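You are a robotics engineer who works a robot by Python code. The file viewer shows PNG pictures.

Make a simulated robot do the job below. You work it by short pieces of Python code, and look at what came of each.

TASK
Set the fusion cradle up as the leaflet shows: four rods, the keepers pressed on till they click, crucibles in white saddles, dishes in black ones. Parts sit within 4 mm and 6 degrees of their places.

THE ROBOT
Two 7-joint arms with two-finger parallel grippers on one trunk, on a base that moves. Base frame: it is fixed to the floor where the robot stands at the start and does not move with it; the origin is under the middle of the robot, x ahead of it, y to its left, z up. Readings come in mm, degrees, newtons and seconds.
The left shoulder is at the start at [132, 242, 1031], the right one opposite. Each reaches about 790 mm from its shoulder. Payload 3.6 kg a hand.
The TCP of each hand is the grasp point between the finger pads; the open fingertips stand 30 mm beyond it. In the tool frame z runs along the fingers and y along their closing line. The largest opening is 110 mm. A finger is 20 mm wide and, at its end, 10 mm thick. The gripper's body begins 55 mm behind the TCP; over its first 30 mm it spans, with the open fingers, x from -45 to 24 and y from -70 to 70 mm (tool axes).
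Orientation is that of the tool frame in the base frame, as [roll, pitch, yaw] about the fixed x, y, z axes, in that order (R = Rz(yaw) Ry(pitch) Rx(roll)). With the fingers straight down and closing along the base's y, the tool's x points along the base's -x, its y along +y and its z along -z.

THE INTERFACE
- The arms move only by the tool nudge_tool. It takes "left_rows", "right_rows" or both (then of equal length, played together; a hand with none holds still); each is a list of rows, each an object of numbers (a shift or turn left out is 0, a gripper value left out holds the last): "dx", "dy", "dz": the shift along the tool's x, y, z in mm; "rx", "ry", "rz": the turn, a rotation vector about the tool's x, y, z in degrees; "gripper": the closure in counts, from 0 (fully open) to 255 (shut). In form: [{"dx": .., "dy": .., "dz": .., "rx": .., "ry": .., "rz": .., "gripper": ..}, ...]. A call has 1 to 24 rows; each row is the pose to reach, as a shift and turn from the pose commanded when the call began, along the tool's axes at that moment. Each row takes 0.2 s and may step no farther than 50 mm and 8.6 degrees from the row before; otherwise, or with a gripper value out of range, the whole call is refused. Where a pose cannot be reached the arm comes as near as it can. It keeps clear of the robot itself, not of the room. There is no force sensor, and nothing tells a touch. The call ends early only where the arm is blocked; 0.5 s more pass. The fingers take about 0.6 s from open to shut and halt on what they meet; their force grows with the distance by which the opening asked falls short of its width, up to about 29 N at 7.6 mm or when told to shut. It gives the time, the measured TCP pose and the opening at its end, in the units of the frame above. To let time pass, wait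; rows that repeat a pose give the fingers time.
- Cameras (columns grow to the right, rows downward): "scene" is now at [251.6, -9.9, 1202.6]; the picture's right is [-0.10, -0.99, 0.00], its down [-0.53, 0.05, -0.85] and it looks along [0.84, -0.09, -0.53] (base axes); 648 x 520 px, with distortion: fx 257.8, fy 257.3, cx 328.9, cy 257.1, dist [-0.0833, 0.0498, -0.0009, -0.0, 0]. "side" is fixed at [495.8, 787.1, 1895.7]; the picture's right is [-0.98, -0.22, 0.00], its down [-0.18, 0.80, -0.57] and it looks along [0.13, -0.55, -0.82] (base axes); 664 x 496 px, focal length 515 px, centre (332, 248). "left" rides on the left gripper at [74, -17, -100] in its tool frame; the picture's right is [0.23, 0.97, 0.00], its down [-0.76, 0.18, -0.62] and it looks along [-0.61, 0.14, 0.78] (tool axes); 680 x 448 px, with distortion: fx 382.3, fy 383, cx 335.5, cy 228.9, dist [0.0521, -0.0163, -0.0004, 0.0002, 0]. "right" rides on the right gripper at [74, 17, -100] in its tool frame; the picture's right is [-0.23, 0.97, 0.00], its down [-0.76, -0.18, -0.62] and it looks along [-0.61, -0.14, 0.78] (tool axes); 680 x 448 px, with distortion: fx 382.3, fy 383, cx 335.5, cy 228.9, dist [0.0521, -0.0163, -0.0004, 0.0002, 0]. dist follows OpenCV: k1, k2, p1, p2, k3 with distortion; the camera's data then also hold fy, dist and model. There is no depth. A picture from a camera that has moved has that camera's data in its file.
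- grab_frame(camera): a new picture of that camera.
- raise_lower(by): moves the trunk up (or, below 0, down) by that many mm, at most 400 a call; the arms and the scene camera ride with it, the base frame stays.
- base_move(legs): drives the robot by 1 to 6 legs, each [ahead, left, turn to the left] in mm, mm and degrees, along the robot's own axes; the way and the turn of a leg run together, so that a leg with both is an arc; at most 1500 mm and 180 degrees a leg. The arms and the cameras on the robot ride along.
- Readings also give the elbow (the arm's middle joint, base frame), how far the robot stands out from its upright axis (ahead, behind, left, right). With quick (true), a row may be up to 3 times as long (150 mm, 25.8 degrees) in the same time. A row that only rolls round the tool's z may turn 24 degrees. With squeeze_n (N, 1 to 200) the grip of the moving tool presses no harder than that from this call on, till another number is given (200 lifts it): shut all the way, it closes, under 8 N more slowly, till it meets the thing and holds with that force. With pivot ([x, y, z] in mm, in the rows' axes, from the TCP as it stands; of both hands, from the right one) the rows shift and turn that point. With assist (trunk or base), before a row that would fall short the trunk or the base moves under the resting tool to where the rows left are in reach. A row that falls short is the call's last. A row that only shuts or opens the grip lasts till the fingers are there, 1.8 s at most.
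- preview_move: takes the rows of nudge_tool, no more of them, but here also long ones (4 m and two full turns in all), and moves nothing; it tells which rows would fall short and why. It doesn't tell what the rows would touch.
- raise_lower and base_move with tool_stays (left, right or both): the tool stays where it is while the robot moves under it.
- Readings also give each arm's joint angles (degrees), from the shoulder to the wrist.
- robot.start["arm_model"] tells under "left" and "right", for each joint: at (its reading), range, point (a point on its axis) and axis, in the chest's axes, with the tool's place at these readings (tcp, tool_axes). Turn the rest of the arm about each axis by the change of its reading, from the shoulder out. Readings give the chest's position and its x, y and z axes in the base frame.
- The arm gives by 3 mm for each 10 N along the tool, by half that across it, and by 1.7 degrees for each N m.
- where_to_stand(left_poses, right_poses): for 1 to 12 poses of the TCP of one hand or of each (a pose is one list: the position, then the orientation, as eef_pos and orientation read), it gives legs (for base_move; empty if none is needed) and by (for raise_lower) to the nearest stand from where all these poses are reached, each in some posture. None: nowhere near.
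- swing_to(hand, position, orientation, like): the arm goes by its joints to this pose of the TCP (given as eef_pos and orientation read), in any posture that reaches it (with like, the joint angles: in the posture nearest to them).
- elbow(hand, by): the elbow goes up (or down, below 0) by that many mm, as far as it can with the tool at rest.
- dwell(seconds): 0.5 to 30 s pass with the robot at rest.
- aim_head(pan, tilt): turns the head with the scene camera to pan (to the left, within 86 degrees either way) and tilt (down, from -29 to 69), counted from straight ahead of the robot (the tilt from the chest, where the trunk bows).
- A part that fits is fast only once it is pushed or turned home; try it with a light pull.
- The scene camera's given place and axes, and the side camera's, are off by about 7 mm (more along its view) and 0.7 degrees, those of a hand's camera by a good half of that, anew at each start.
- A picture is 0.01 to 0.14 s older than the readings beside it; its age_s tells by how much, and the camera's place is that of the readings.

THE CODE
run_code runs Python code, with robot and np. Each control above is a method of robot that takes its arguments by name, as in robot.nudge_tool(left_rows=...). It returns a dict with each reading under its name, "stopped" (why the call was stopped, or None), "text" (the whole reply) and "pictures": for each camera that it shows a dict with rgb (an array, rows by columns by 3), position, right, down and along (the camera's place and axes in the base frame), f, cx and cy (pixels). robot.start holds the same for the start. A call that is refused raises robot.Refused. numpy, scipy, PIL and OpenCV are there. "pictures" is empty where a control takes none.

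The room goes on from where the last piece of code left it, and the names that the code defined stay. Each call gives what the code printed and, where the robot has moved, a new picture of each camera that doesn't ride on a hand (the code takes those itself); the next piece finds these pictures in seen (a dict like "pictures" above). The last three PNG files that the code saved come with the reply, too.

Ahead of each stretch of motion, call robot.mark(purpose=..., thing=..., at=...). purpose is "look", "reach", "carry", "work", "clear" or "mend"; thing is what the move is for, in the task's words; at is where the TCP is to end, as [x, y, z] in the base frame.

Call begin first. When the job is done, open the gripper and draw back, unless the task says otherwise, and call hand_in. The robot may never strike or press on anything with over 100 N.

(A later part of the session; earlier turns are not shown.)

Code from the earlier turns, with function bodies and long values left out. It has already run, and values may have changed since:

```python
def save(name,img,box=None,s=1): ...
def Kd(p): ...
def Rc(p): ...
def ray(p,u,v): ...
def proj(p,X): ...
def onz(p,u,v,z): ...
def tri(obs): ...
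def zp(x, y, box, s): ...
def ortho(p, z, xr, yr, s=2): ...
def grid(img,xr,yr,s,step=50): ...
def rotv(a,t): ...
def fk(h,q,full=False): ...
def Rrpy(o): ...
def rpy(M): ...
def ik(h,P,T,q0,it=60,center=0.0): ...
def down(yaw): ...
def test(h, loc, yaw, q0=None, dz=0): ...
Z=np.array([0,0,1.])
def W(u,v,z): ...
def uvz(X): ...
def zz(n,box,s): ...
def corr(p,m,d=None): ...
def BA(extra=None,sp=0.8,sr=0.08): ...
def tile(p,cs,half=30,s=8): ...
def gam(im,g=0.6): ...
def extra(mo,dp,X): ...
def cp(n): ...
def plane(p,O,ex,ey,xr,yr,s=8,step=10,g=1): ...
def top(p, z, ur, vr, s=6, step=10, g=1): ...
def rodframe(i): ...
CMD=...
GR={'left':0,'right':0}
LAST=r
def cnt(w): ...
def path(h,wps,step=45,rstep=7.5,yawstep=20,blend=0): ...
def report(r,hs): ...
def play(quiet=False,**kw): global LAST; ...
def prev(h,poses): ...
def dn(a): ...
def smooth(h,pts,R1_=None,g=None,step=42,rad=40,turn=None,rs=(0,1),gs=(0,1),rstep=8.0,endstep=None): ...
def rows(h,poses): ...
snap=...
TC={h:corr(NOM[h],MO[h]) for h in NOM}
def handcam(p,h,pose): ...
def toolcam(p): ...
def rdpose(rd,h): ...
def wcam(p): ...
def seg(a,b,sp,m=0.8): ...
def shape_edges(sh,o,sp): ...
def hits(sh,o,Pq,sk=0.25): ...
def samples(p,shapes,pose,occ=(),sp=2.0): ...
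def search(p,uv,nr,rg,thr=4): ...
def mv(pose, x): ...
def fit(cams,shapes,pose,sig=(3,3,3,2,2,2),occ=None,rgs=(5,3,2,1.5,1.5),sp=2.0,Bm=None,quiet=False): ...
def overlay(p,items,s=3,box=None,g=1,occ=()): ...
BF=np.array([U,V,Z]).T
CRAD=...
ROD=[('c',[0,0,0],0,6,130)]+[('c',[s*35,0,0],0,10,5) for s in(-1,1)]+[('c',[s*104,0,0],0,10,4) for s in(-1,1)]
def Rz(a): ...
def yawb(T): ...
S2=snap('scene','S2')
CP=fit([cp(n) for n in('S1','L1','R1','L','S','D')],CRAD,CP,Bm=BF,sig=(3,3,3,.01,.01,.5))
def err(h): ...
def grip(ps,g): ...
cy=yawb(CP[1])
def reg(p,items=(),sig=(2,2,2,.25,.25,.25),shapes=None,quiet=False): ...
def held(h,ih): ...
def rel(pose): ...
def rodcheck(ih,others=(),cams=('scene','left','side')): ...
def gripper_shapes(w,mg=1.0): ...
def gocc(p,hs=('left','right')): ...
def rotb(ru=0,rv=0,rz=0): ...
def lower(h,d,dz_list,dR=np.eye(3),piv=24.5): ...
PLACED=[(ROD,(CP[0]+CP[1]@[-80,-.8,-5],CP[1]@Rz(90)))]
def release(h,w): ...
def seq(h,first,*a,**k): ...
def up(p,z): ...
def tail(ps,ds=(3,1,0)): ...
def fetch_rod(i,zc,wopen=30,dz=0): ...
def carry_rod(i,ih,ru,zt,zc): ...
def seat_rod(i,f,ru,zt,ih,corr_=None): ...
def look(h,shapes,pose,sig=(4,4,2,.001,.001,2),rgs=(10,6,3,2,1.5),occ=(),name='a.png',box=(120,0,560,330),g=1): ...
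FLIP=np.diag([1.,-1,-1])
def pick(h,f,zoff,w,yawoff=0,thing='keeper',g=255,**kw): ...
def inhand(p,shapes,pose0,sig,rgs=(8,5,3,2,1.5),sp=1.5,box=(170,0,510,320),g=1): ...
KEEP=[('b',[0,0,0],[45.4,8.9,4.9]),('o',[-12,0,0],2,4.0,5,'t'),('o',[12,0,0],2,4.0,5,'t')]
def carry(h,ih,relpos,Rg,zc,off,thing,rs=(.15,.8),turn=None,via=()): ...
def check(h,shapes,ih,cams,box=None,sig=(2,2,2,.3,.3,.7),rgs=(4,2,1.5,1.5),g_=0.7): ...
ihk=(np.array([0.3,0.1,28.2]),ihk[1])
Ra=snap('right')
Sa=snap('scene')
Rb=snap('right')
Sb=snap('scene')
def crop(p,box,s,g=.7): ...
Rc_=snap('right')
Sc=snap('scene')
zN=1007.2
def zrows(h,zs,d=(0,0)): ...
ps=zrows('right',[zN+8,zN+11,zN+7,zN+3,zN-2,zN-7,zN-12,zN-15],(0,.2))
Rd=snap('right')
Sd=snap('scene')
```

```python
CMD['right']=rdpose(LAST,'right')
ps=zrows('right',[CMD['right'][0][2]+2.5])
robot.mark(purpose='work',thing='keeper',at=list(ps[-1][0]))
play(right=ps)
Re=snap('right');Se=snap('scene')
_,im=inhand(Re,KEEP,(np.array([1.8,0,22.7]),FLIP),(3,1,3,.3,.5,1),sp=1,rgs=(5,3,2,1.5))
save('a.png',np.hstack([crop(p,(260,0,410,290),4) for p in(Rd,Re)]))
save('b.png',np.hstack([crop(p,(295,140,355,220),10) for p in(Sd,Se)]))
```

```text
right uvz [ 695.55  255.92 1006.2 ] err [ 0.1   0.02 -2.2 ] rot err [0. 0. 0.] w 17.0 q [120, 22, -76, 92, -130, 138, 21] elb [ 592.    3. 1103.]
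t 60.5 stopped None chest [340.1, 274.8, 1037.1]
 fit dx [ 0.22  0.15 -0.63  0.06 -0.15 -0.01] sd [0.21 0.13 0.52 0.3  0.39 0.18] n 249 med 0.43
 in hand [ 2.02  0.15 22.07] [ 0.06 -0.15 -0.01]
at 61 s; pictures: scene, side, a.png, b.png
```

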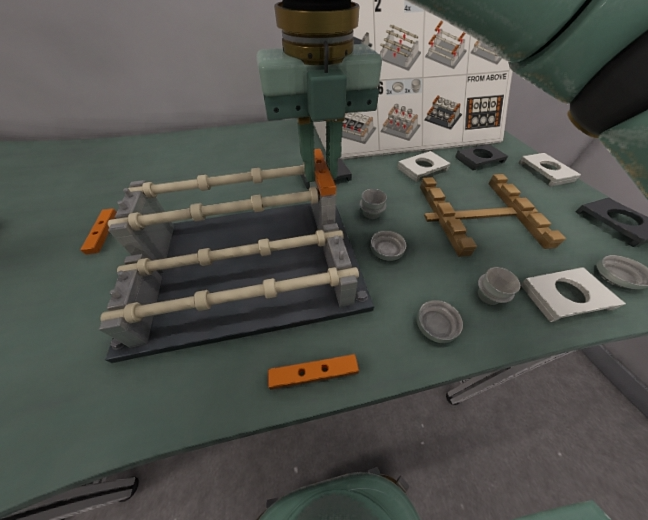

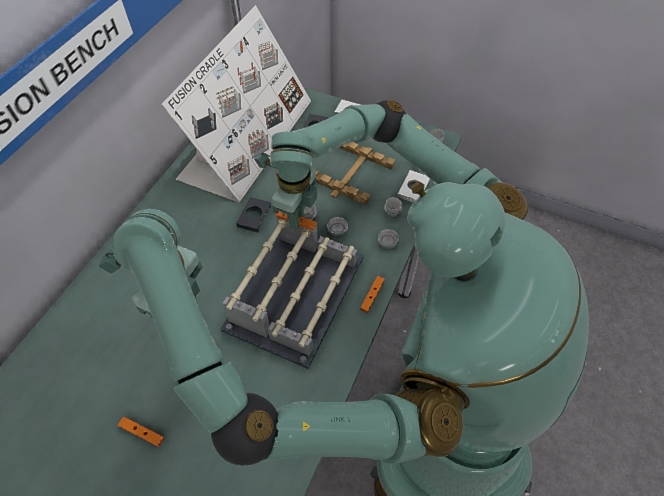

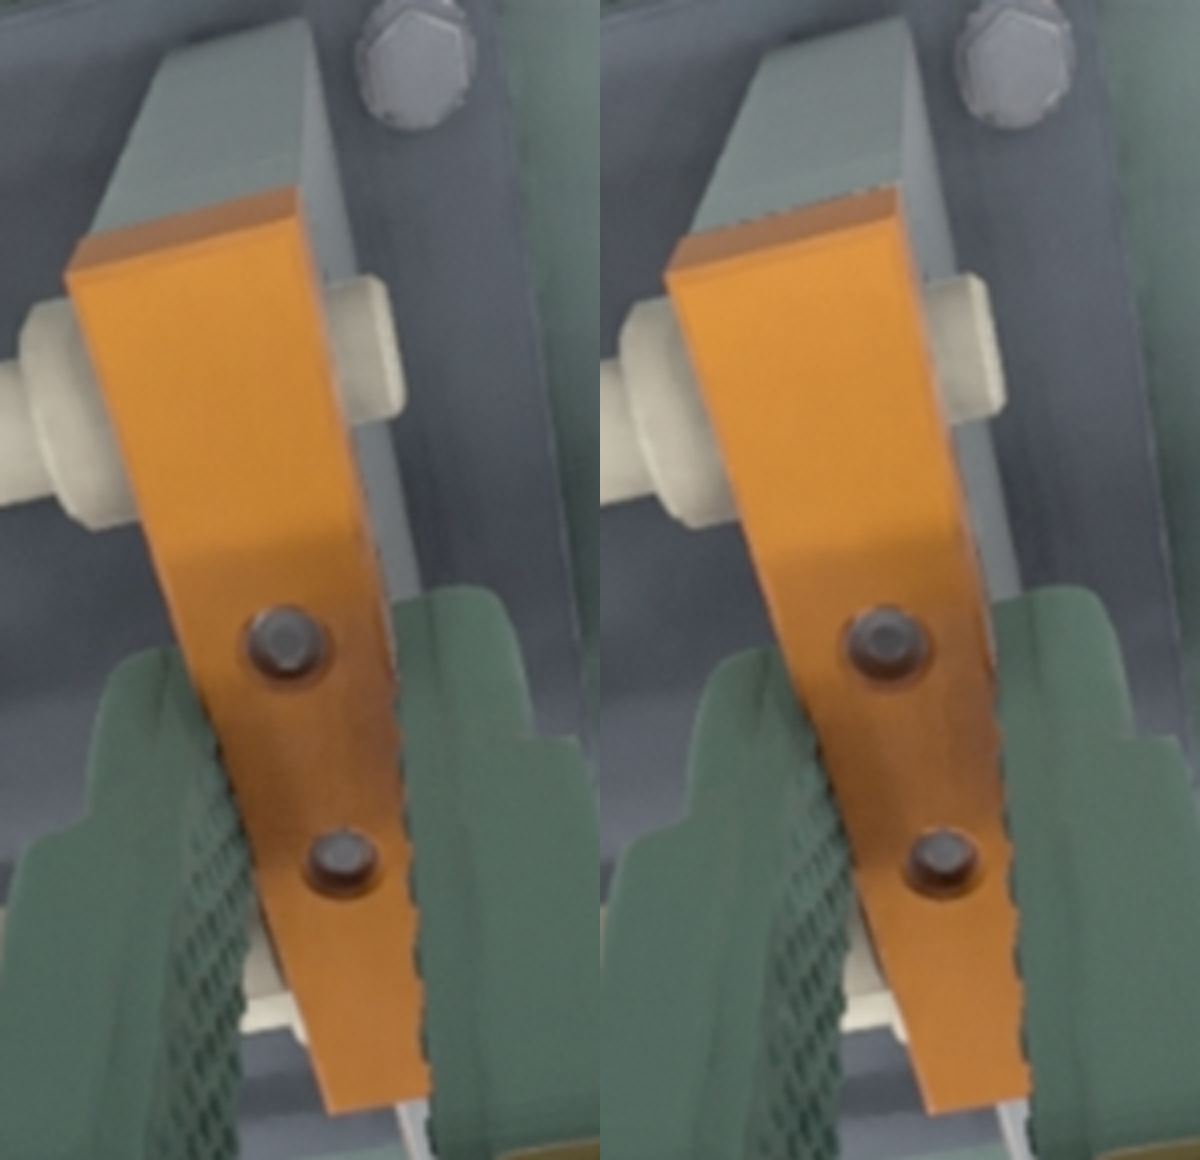

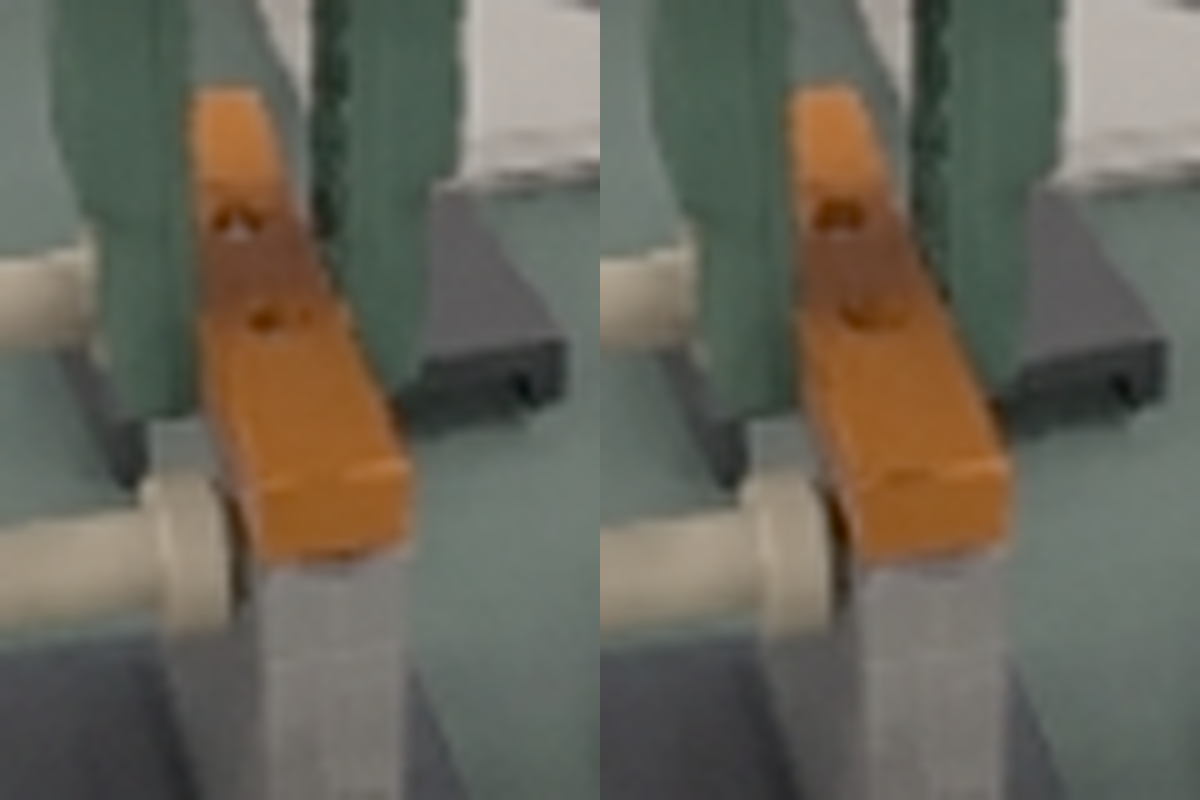

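```python
KS=(KEEP,(CP[0]+CP[1]@[50,-118,41],CP[1]))
ims=[];ims2=[]
for p in(S2,Sa,Sb,Sc,Sd,Se):
    q=reg(p,PLACED+[KS] if p is not S2 else [],quiet=True)
    ims.append(plane(q,CP[0]+CP[1]@[4,0,0],-CP[1][:,1],Z,(103,133),(15,60),10,step=5,g=.6))
save('a.png',np.hstack(ims))
for p in(Ra,Rb,Rc_,Rd,Re):
    q=reg(p,PLACED+[KS],quiet=True)
    tcp=q['position']-Rc(q)@Rc(TC['right']).T@TC['right']['position'];print('tcp rel by camera',CP[1].T@(tcp-CP[0]),'reading',rel(rdpose(p['read'],'right')))
Dx=snap('side');save('b.png',crop(Dx,(260,200,340,260),14))
Lx=snap('left');save('c.png',Lx['rgb'],s=2)
```

```text
tcp rel by camera [  48.43 -118.74   70.88] reading [  48.48 -119.75   71.57]
tcp rel by camera [  48.49 -118.33   70.87] reading [  48.19 -119.8    71.37]
tcp rel by camera [  48.42 -118.16   74.74] reading [  47.88 -119.25   75.27]
tcp rel by camera [  48.26 -117.17   66.49] reading [  47.72 -118.47   67.77]
tcp rel by camera [  48.61 -117.56   67.75] reading [  47.82 -118.45   68.07]
at 61 s; pictures: a.png, b.png, c.png
```

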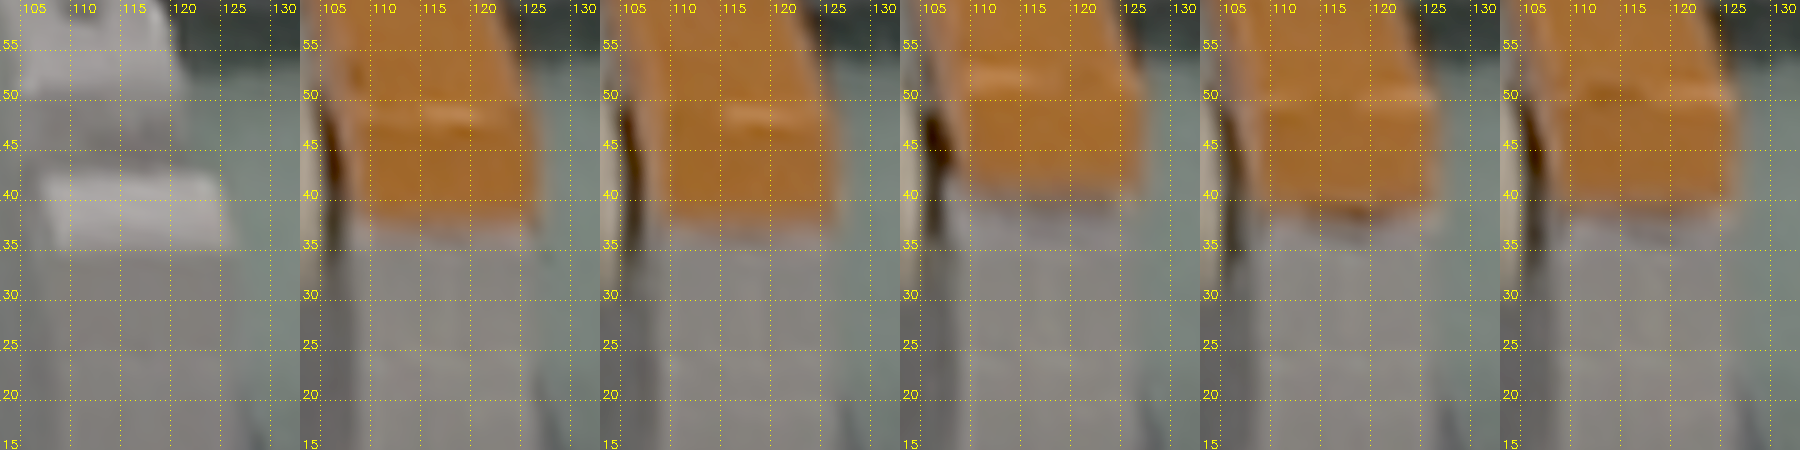

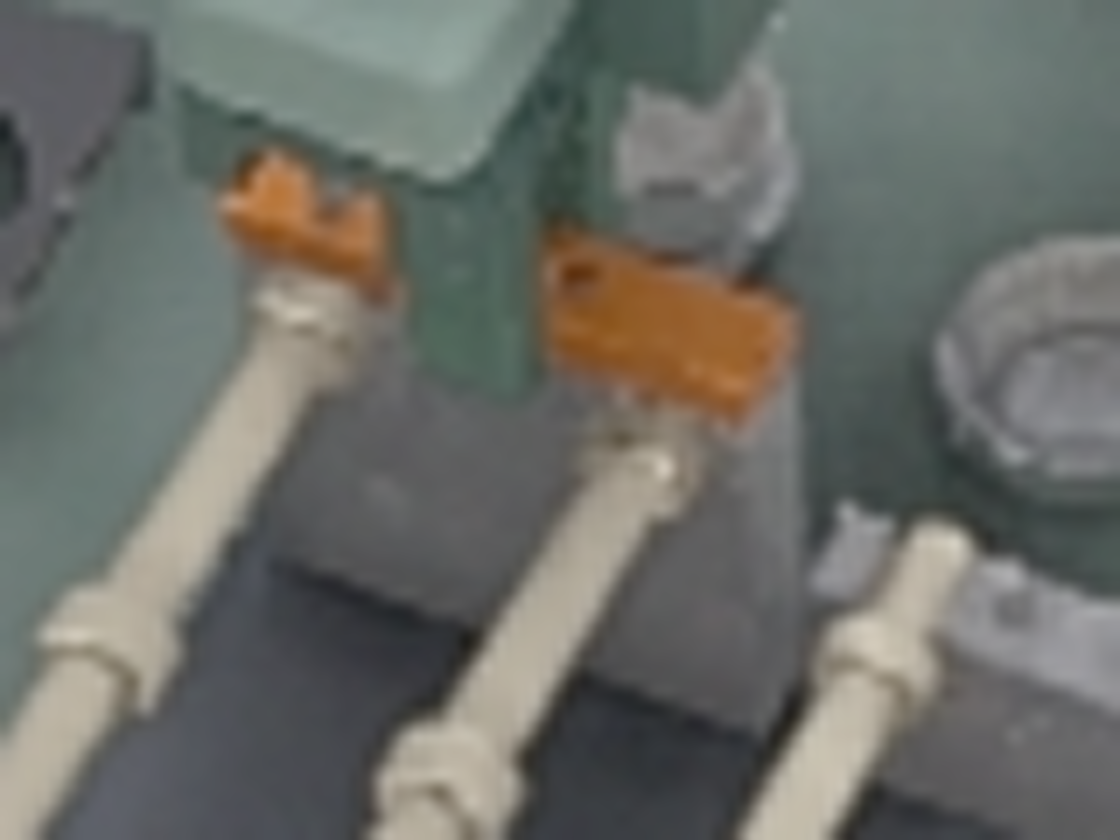

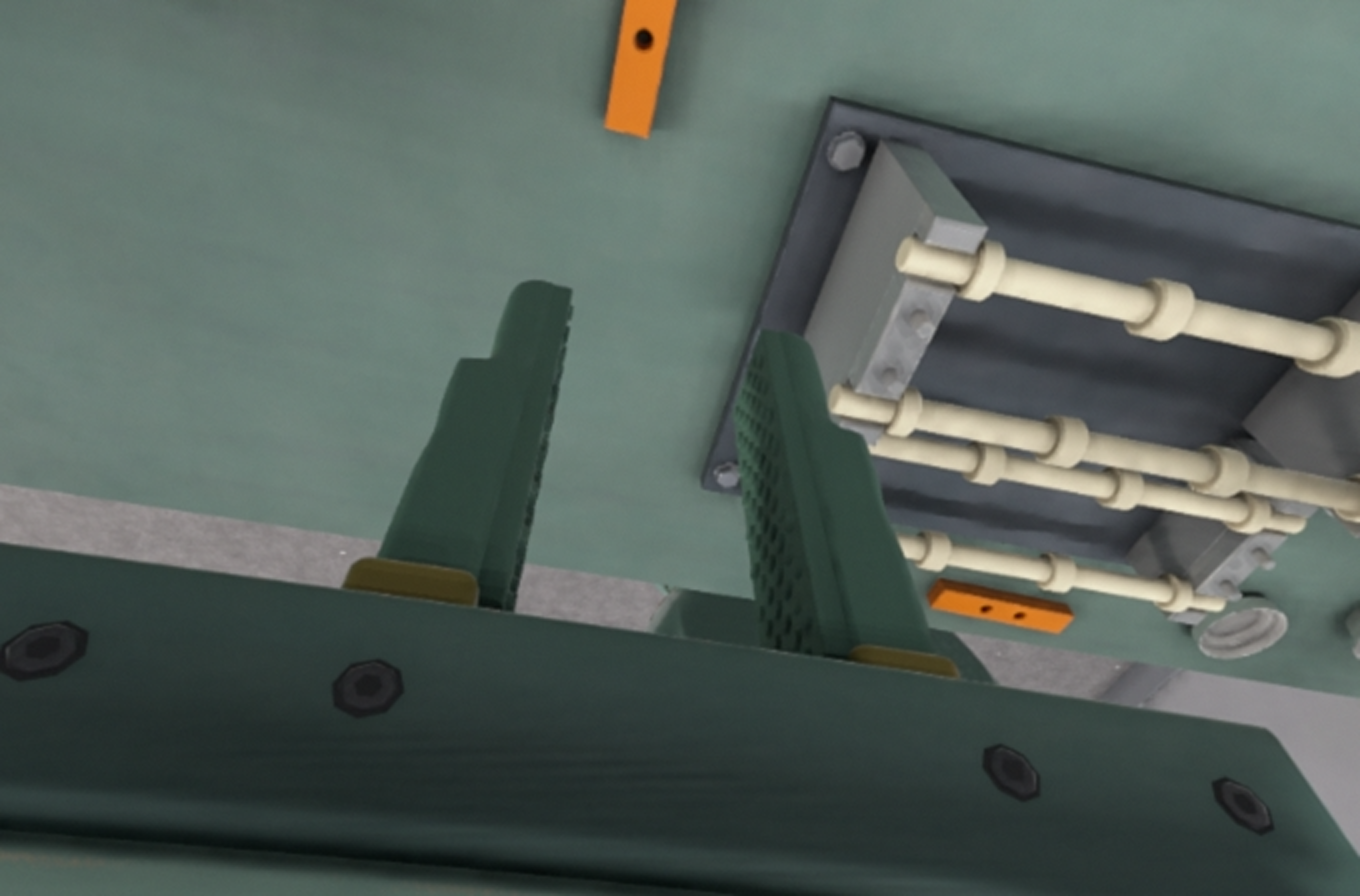

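```python
ps=zrows('right',[CMD['right'][0][2]+2.0])
robot.mark(purpose='work',thing='keeper',at=list(ps[-1][0]))
play(right=ps)
Rf=snap('right');Sf=snap('scene')
save('a.png',np.hstack([crop(p,(260,0,410,290),4) for p in(Re,Rf)]))
ims=[]
for p in(Sb,Sc,Sd,Se,Sf):
    q=reg(p,PLACED+[KS],quiet=True)
    ims.append(plane(q,CP[0]+CP[1]@[4,0,0],-CP[1][:,1],Z,(103,133),(15,60),10,step=5,g=.6))
save('b.png',np.hstack(ims))
```

```text
right uvz [ 696.25  255.44 1008.4 ] err [ 0.8  -0.46 -2.  ] rot err [0. 0. 0.] w 17.0 q [121, 22, -76, 92, -130, 138, 21] elb [ 592.    2. 1104.]
t 61.0 stopped None chest [340.3, 275.0, 1037.2]
at 61 s; pictures: scene, side, a.png, b.png
```

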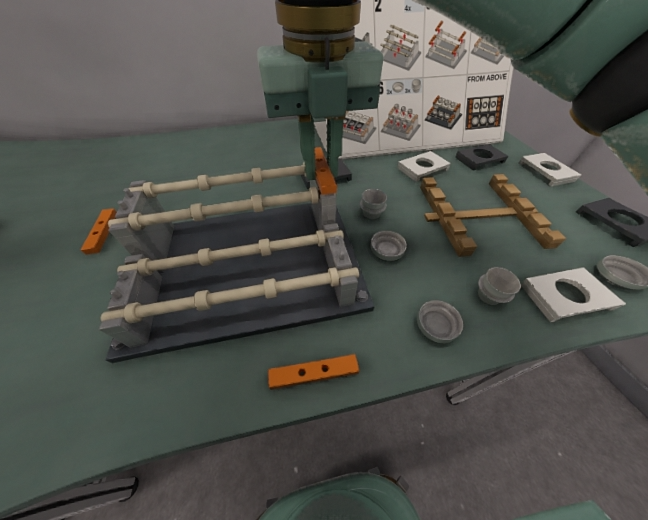

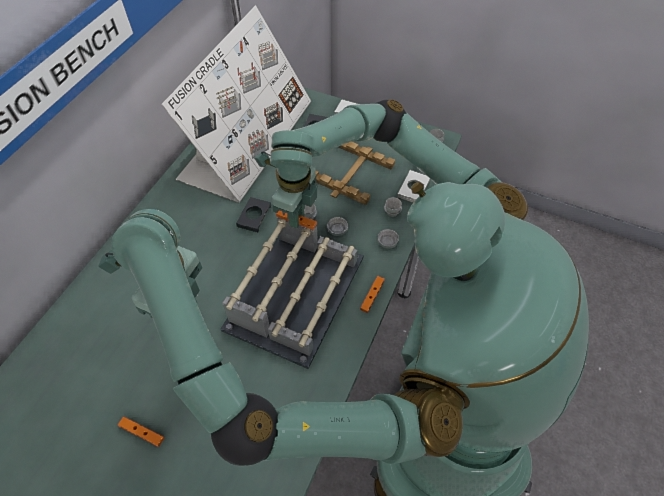

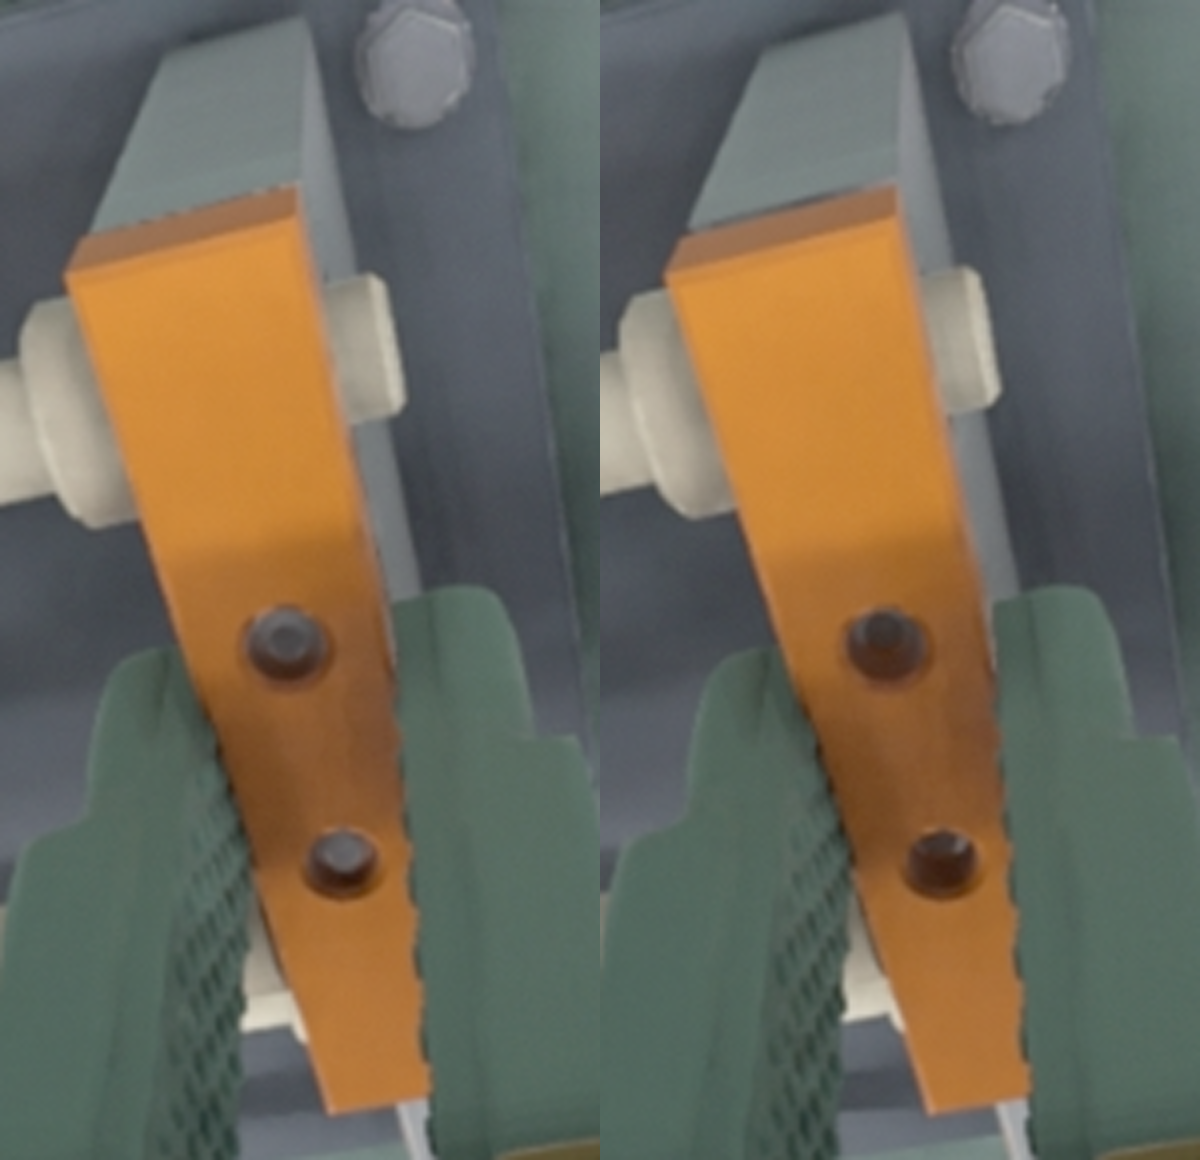

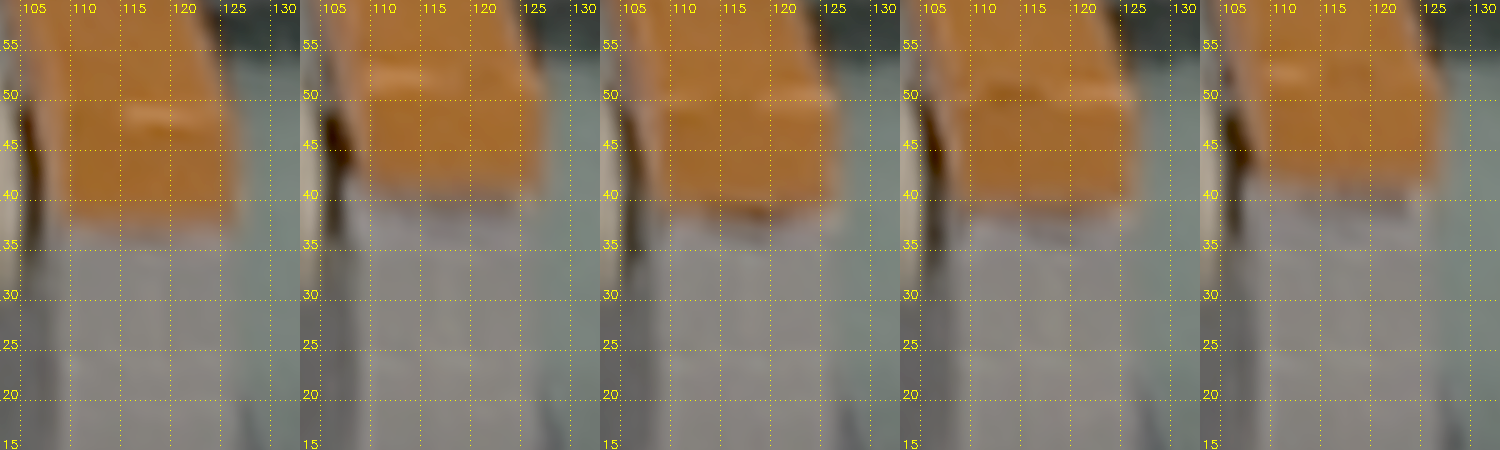

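```python
KS2=(KEEP,(CP[0]+CP[1]@[50,-118,46],CP[1]))
ps_=[Sf,Rf,snap('left'),snap('side')]
qs=[reg(p,PLACED+[KS2],quiet=True) for p in ps_]
for i in range(4):
    oth=[PLACED[j] for j in range(4) if j!=i]+[KS2,(CRAD,CP)]
    f=fit(qs,ROD,PLACED[i][1],Bm=PLACED[i][1][1],sig=(2,2,2,.001,1,1),occ=[gocc(p)+oth for p in ps_],rgs=(3,2,1.5,1.5),sp=1.5,quiet=True)
    print(i+1,rel(f),'yaw %.2f'%(yawb(f[1])-cy),'tilt %.2f'%np.degrees(f[1][2,0]));PLACED[i]=(ROD,f)
save('a.png',np.hstack([crop(p,(250,30,380,130),7) for p in(Rb,Rd)]))
save('b.png',crop(qs[2],(400,90,520,230),8))
save('c.png',crop(Rf,(0,250,200,360),7))
```

```text
1 [-80.43  -0.58  -5.01] yaw 89.93 tilt -0.09
2 [-20.51   1.22  -5.09] yaw 89.94 tilt -0.10
3 [19.78  0.87 29.81] yaw 90.13 tilt -0.10
4 [79.63 -0.75 29.69] yaw 89.82 tilt -0.16
at 61 s; pictures: a.png, b.png, c.png
```

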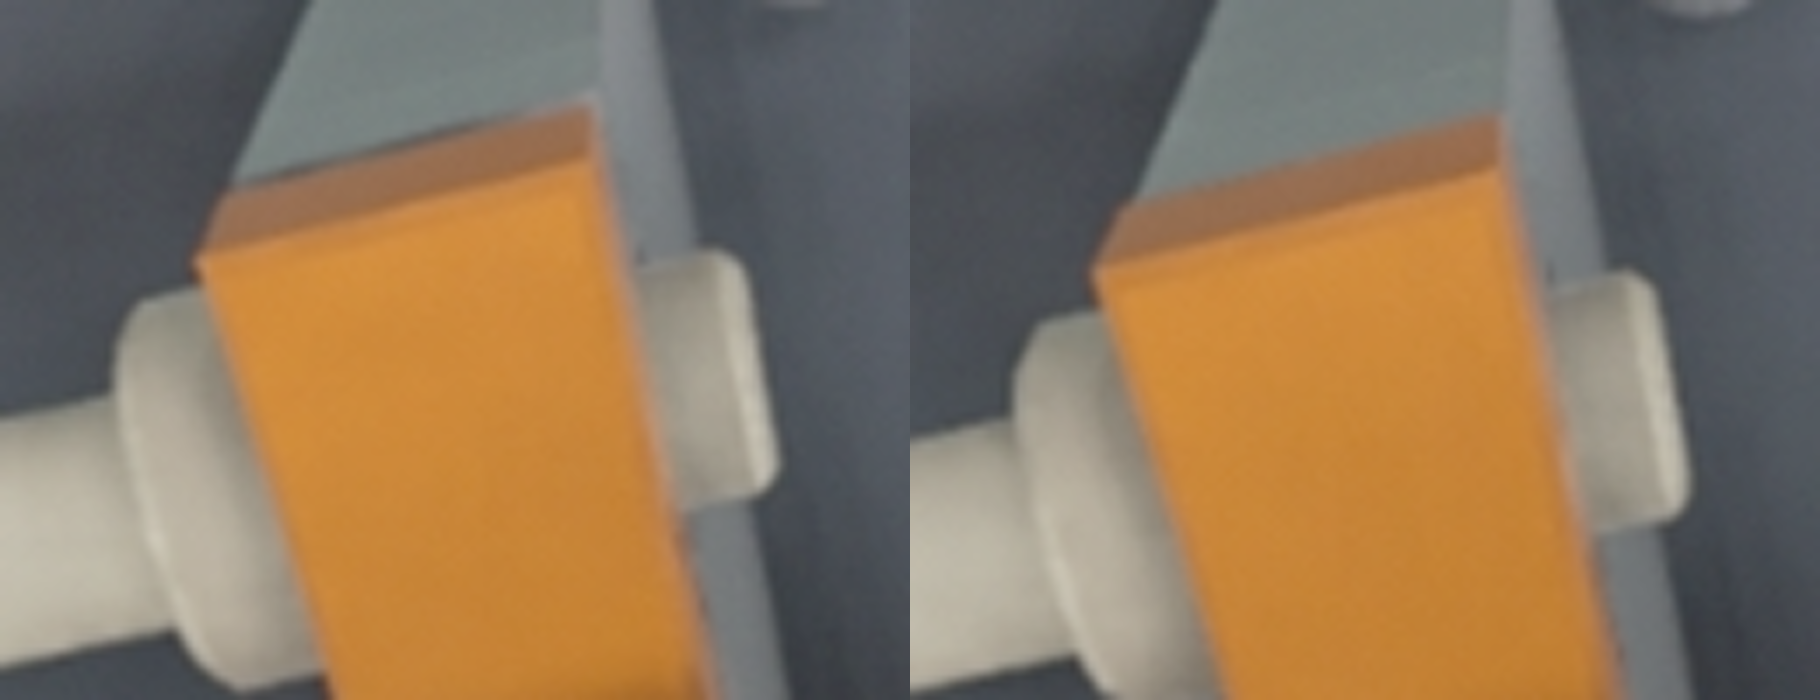

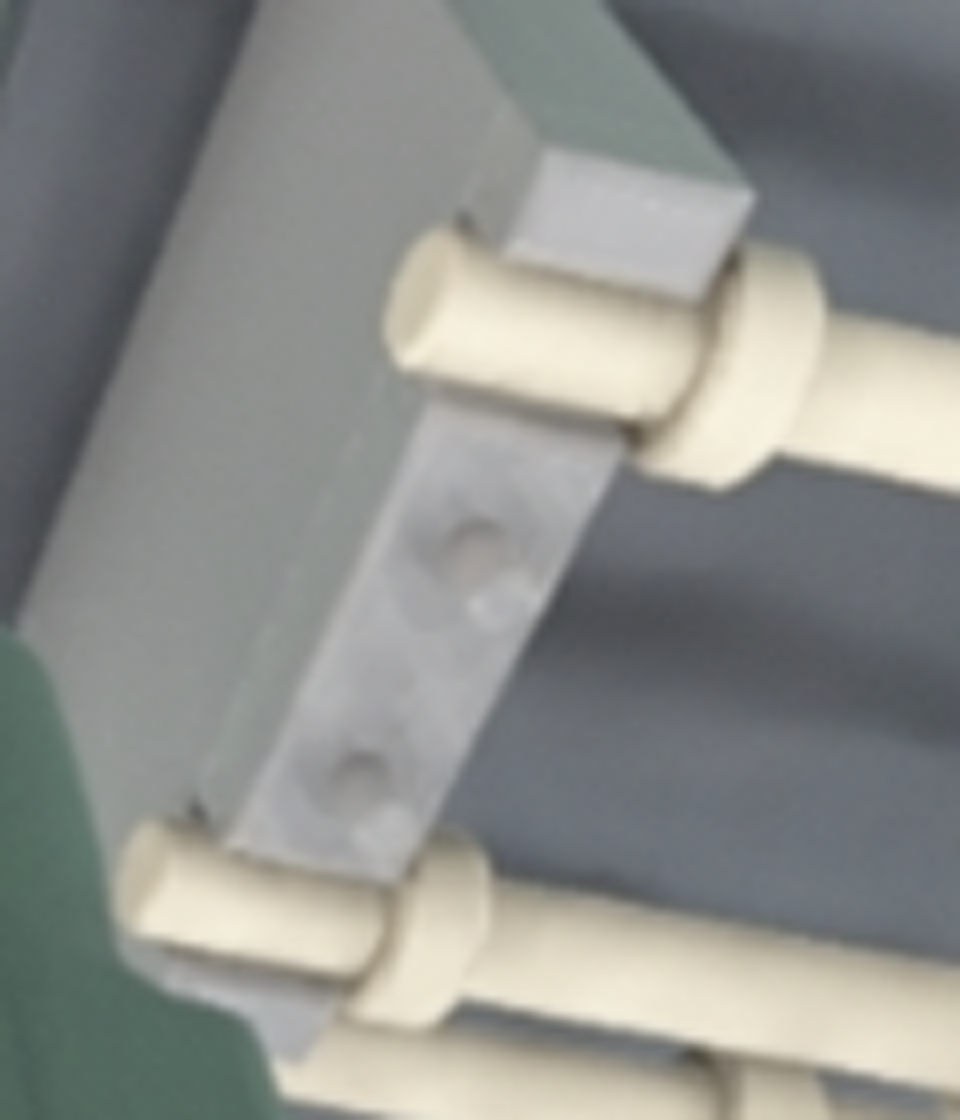

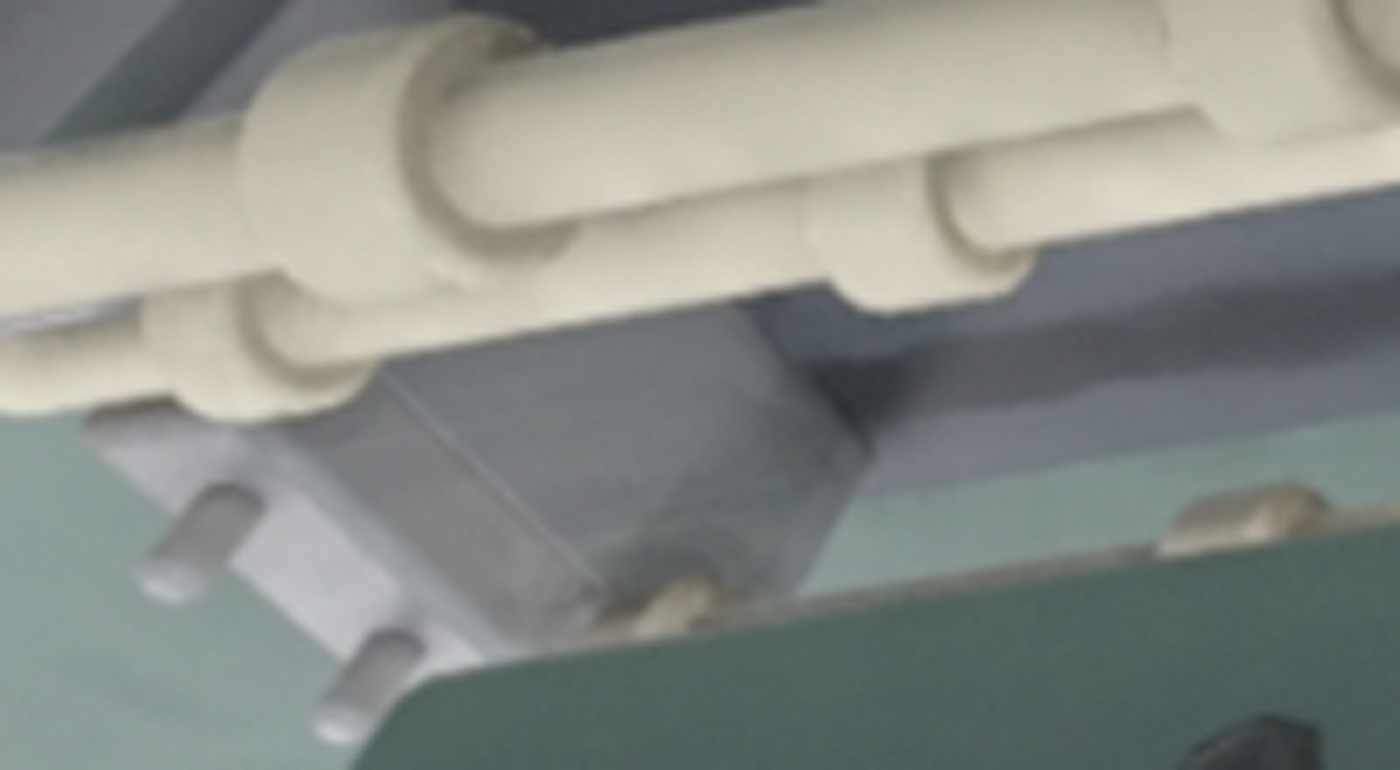

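```python
Rg_=snap('right');Sg=snap('scene')
for p in(Rb,Rc_,Rd,Re,Rf,Rg_): print(uvz(p['position']),p['age_s'],p['read']['time'])
save('a.png',np.hstack([crop(p,(260,0,410,290),4) for p in(Rf,Rg_)]))
ims=[]
for p in(Sb,Sc,Sd,Se,Sf,Sg):
    q=reg(p,PLACED+[KS],quiet=True)
    ims.append(plane(q,CP[0]+CP[1]@[4,0,0],-CP[1][:,1],Z,(103,133),(15,60),10,step=5,g=.6))
save('b.png',np.hstack(ims))
t=robot.preview_move(right_rows=[{'dz':0.0}]);print(t.keys(),t['text'])
```

```text
[ 765.76  237.48 1110.8 ] 0.03 56.8
[ 767.49  235.88 1112.9 ] 0.05 57.9
[ 766.33  238.2  1107.1 ] 0.033 60.2
[ 766.41  238.32 1107.4 ] 0.041 60.5
[ 767.5   237.41 1108.6 ] 0.042 61.0
[ 767.5   237.41 1108.6 ] 0.042 61.0
dict_keys(['stopped', 'text', 'every row is in reach', 'pictures']) every row is in reach
at 61 s; pictures: scene, side, a.png, b.png
```

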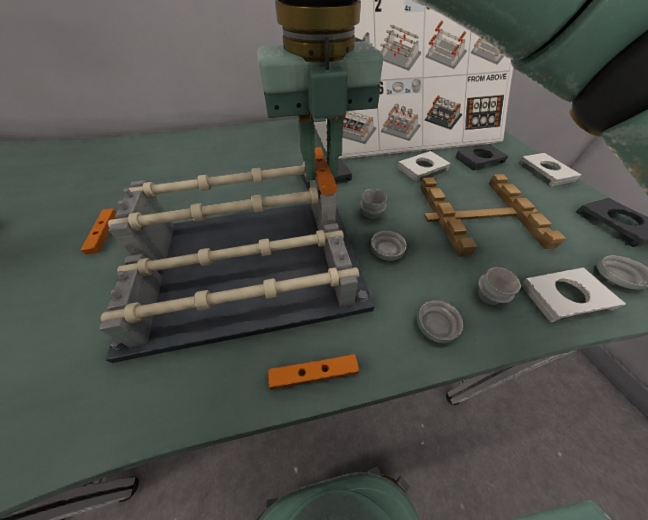

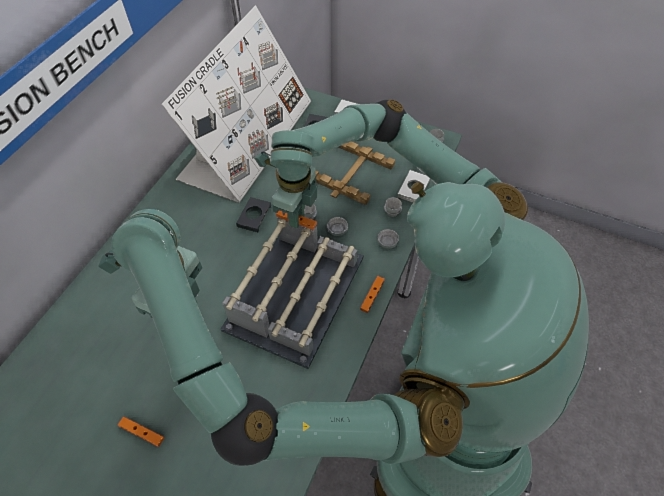

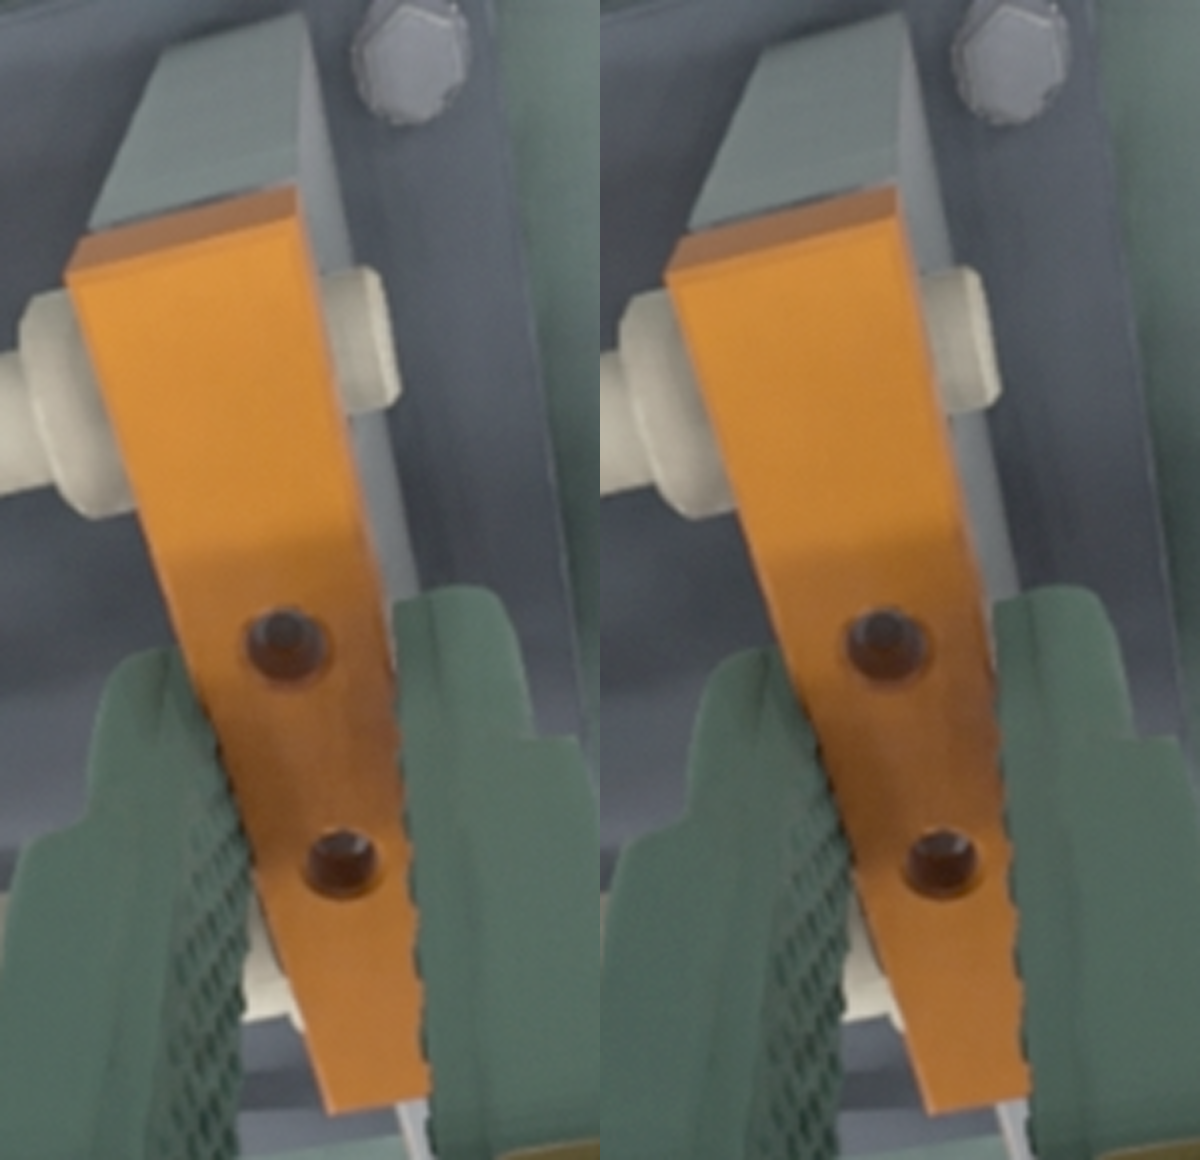

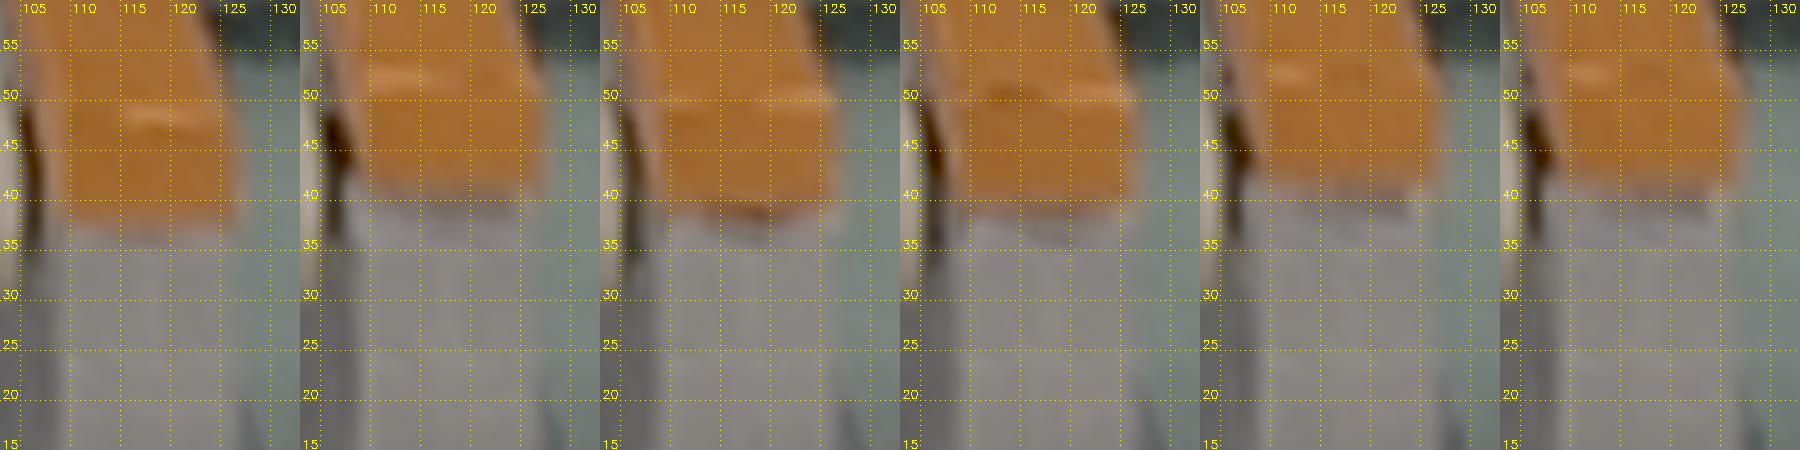

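```python
h='right';p0,R0=CMD[h];R0=dn(cy+0.1)
robot.mark(purpose='mend',thing='keeper',at=list(up(p0,1010)))
play(right=[(up(p0,1007),R0,255),(up(p0,1005.5),R0,255),(up(p0,1005.5),R0,cnt(26)),(up(p0,1008),R0,cnt(26)),(up(p0,1010),R0,cnt(26)),(up(p0,1010),R0,cnt(26)),(up(p0,1010),R0,cnt(26))])
Rh=snap('right');Sh=snap('scene')
save('a.png',np.hstack([crop(p,(260,0,410,290),4) for p in(Rb,Rh)]))
def front(ps,row=50,side=-1):
    ims=[]
    for p in ps:
        q=reg(p,PLACED+[KS],quiet=True)
        ims.append(plane(q,CP[0]+CP[1]@[row-46,0,0],-CP[1][:,1],Z,(-118*side-15,-118*side+15),(15,60) if row>0 else (-20,25),10,step=5,g=.6))
    return np.hstack(ims)
save('b.png',front((Sa,Sb,Sd,Sh)))
qs=[reg(p,PLACED+[KS],quiet=True) for p in(Rh,Sh)]
f=fit(qs,KEEP,KS[1],Bm=BF,sig=(2,2,2,.5,1,1),occ=[gocc(p)+PLACED for p in(Rh,Sh)],rgs=(5,3,2,1.5),sp=1);print(rel(f),np.degrees(CP[1].T@f[1][:,2])[:2],yawb(f[1]))
```

```text
right uvz [ 695.31  255.57 1008.4 ] err [-0.14 -0.33 -1.6 ] rot err [0.2  0.1  0.06] w 26.0 q [121, 22, -76, 92, -130, 138, 21] elb [ 588.    4. 1102.]
t 62.7 stopped None chest [340.4, 274.8, 1037.2]
 fit dx [ 1.15  1.    2.96 -0.03 -0.59  0.8 ] sd [0.22 0.1  0.39 0.48 0.6  0.18] n 469 med 0.51
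[  51.16 -117.01   43.96] [-0.59  0.03] 0.8396540940553336
at 63 s; pictures: scene, side, a.png, b.png
```

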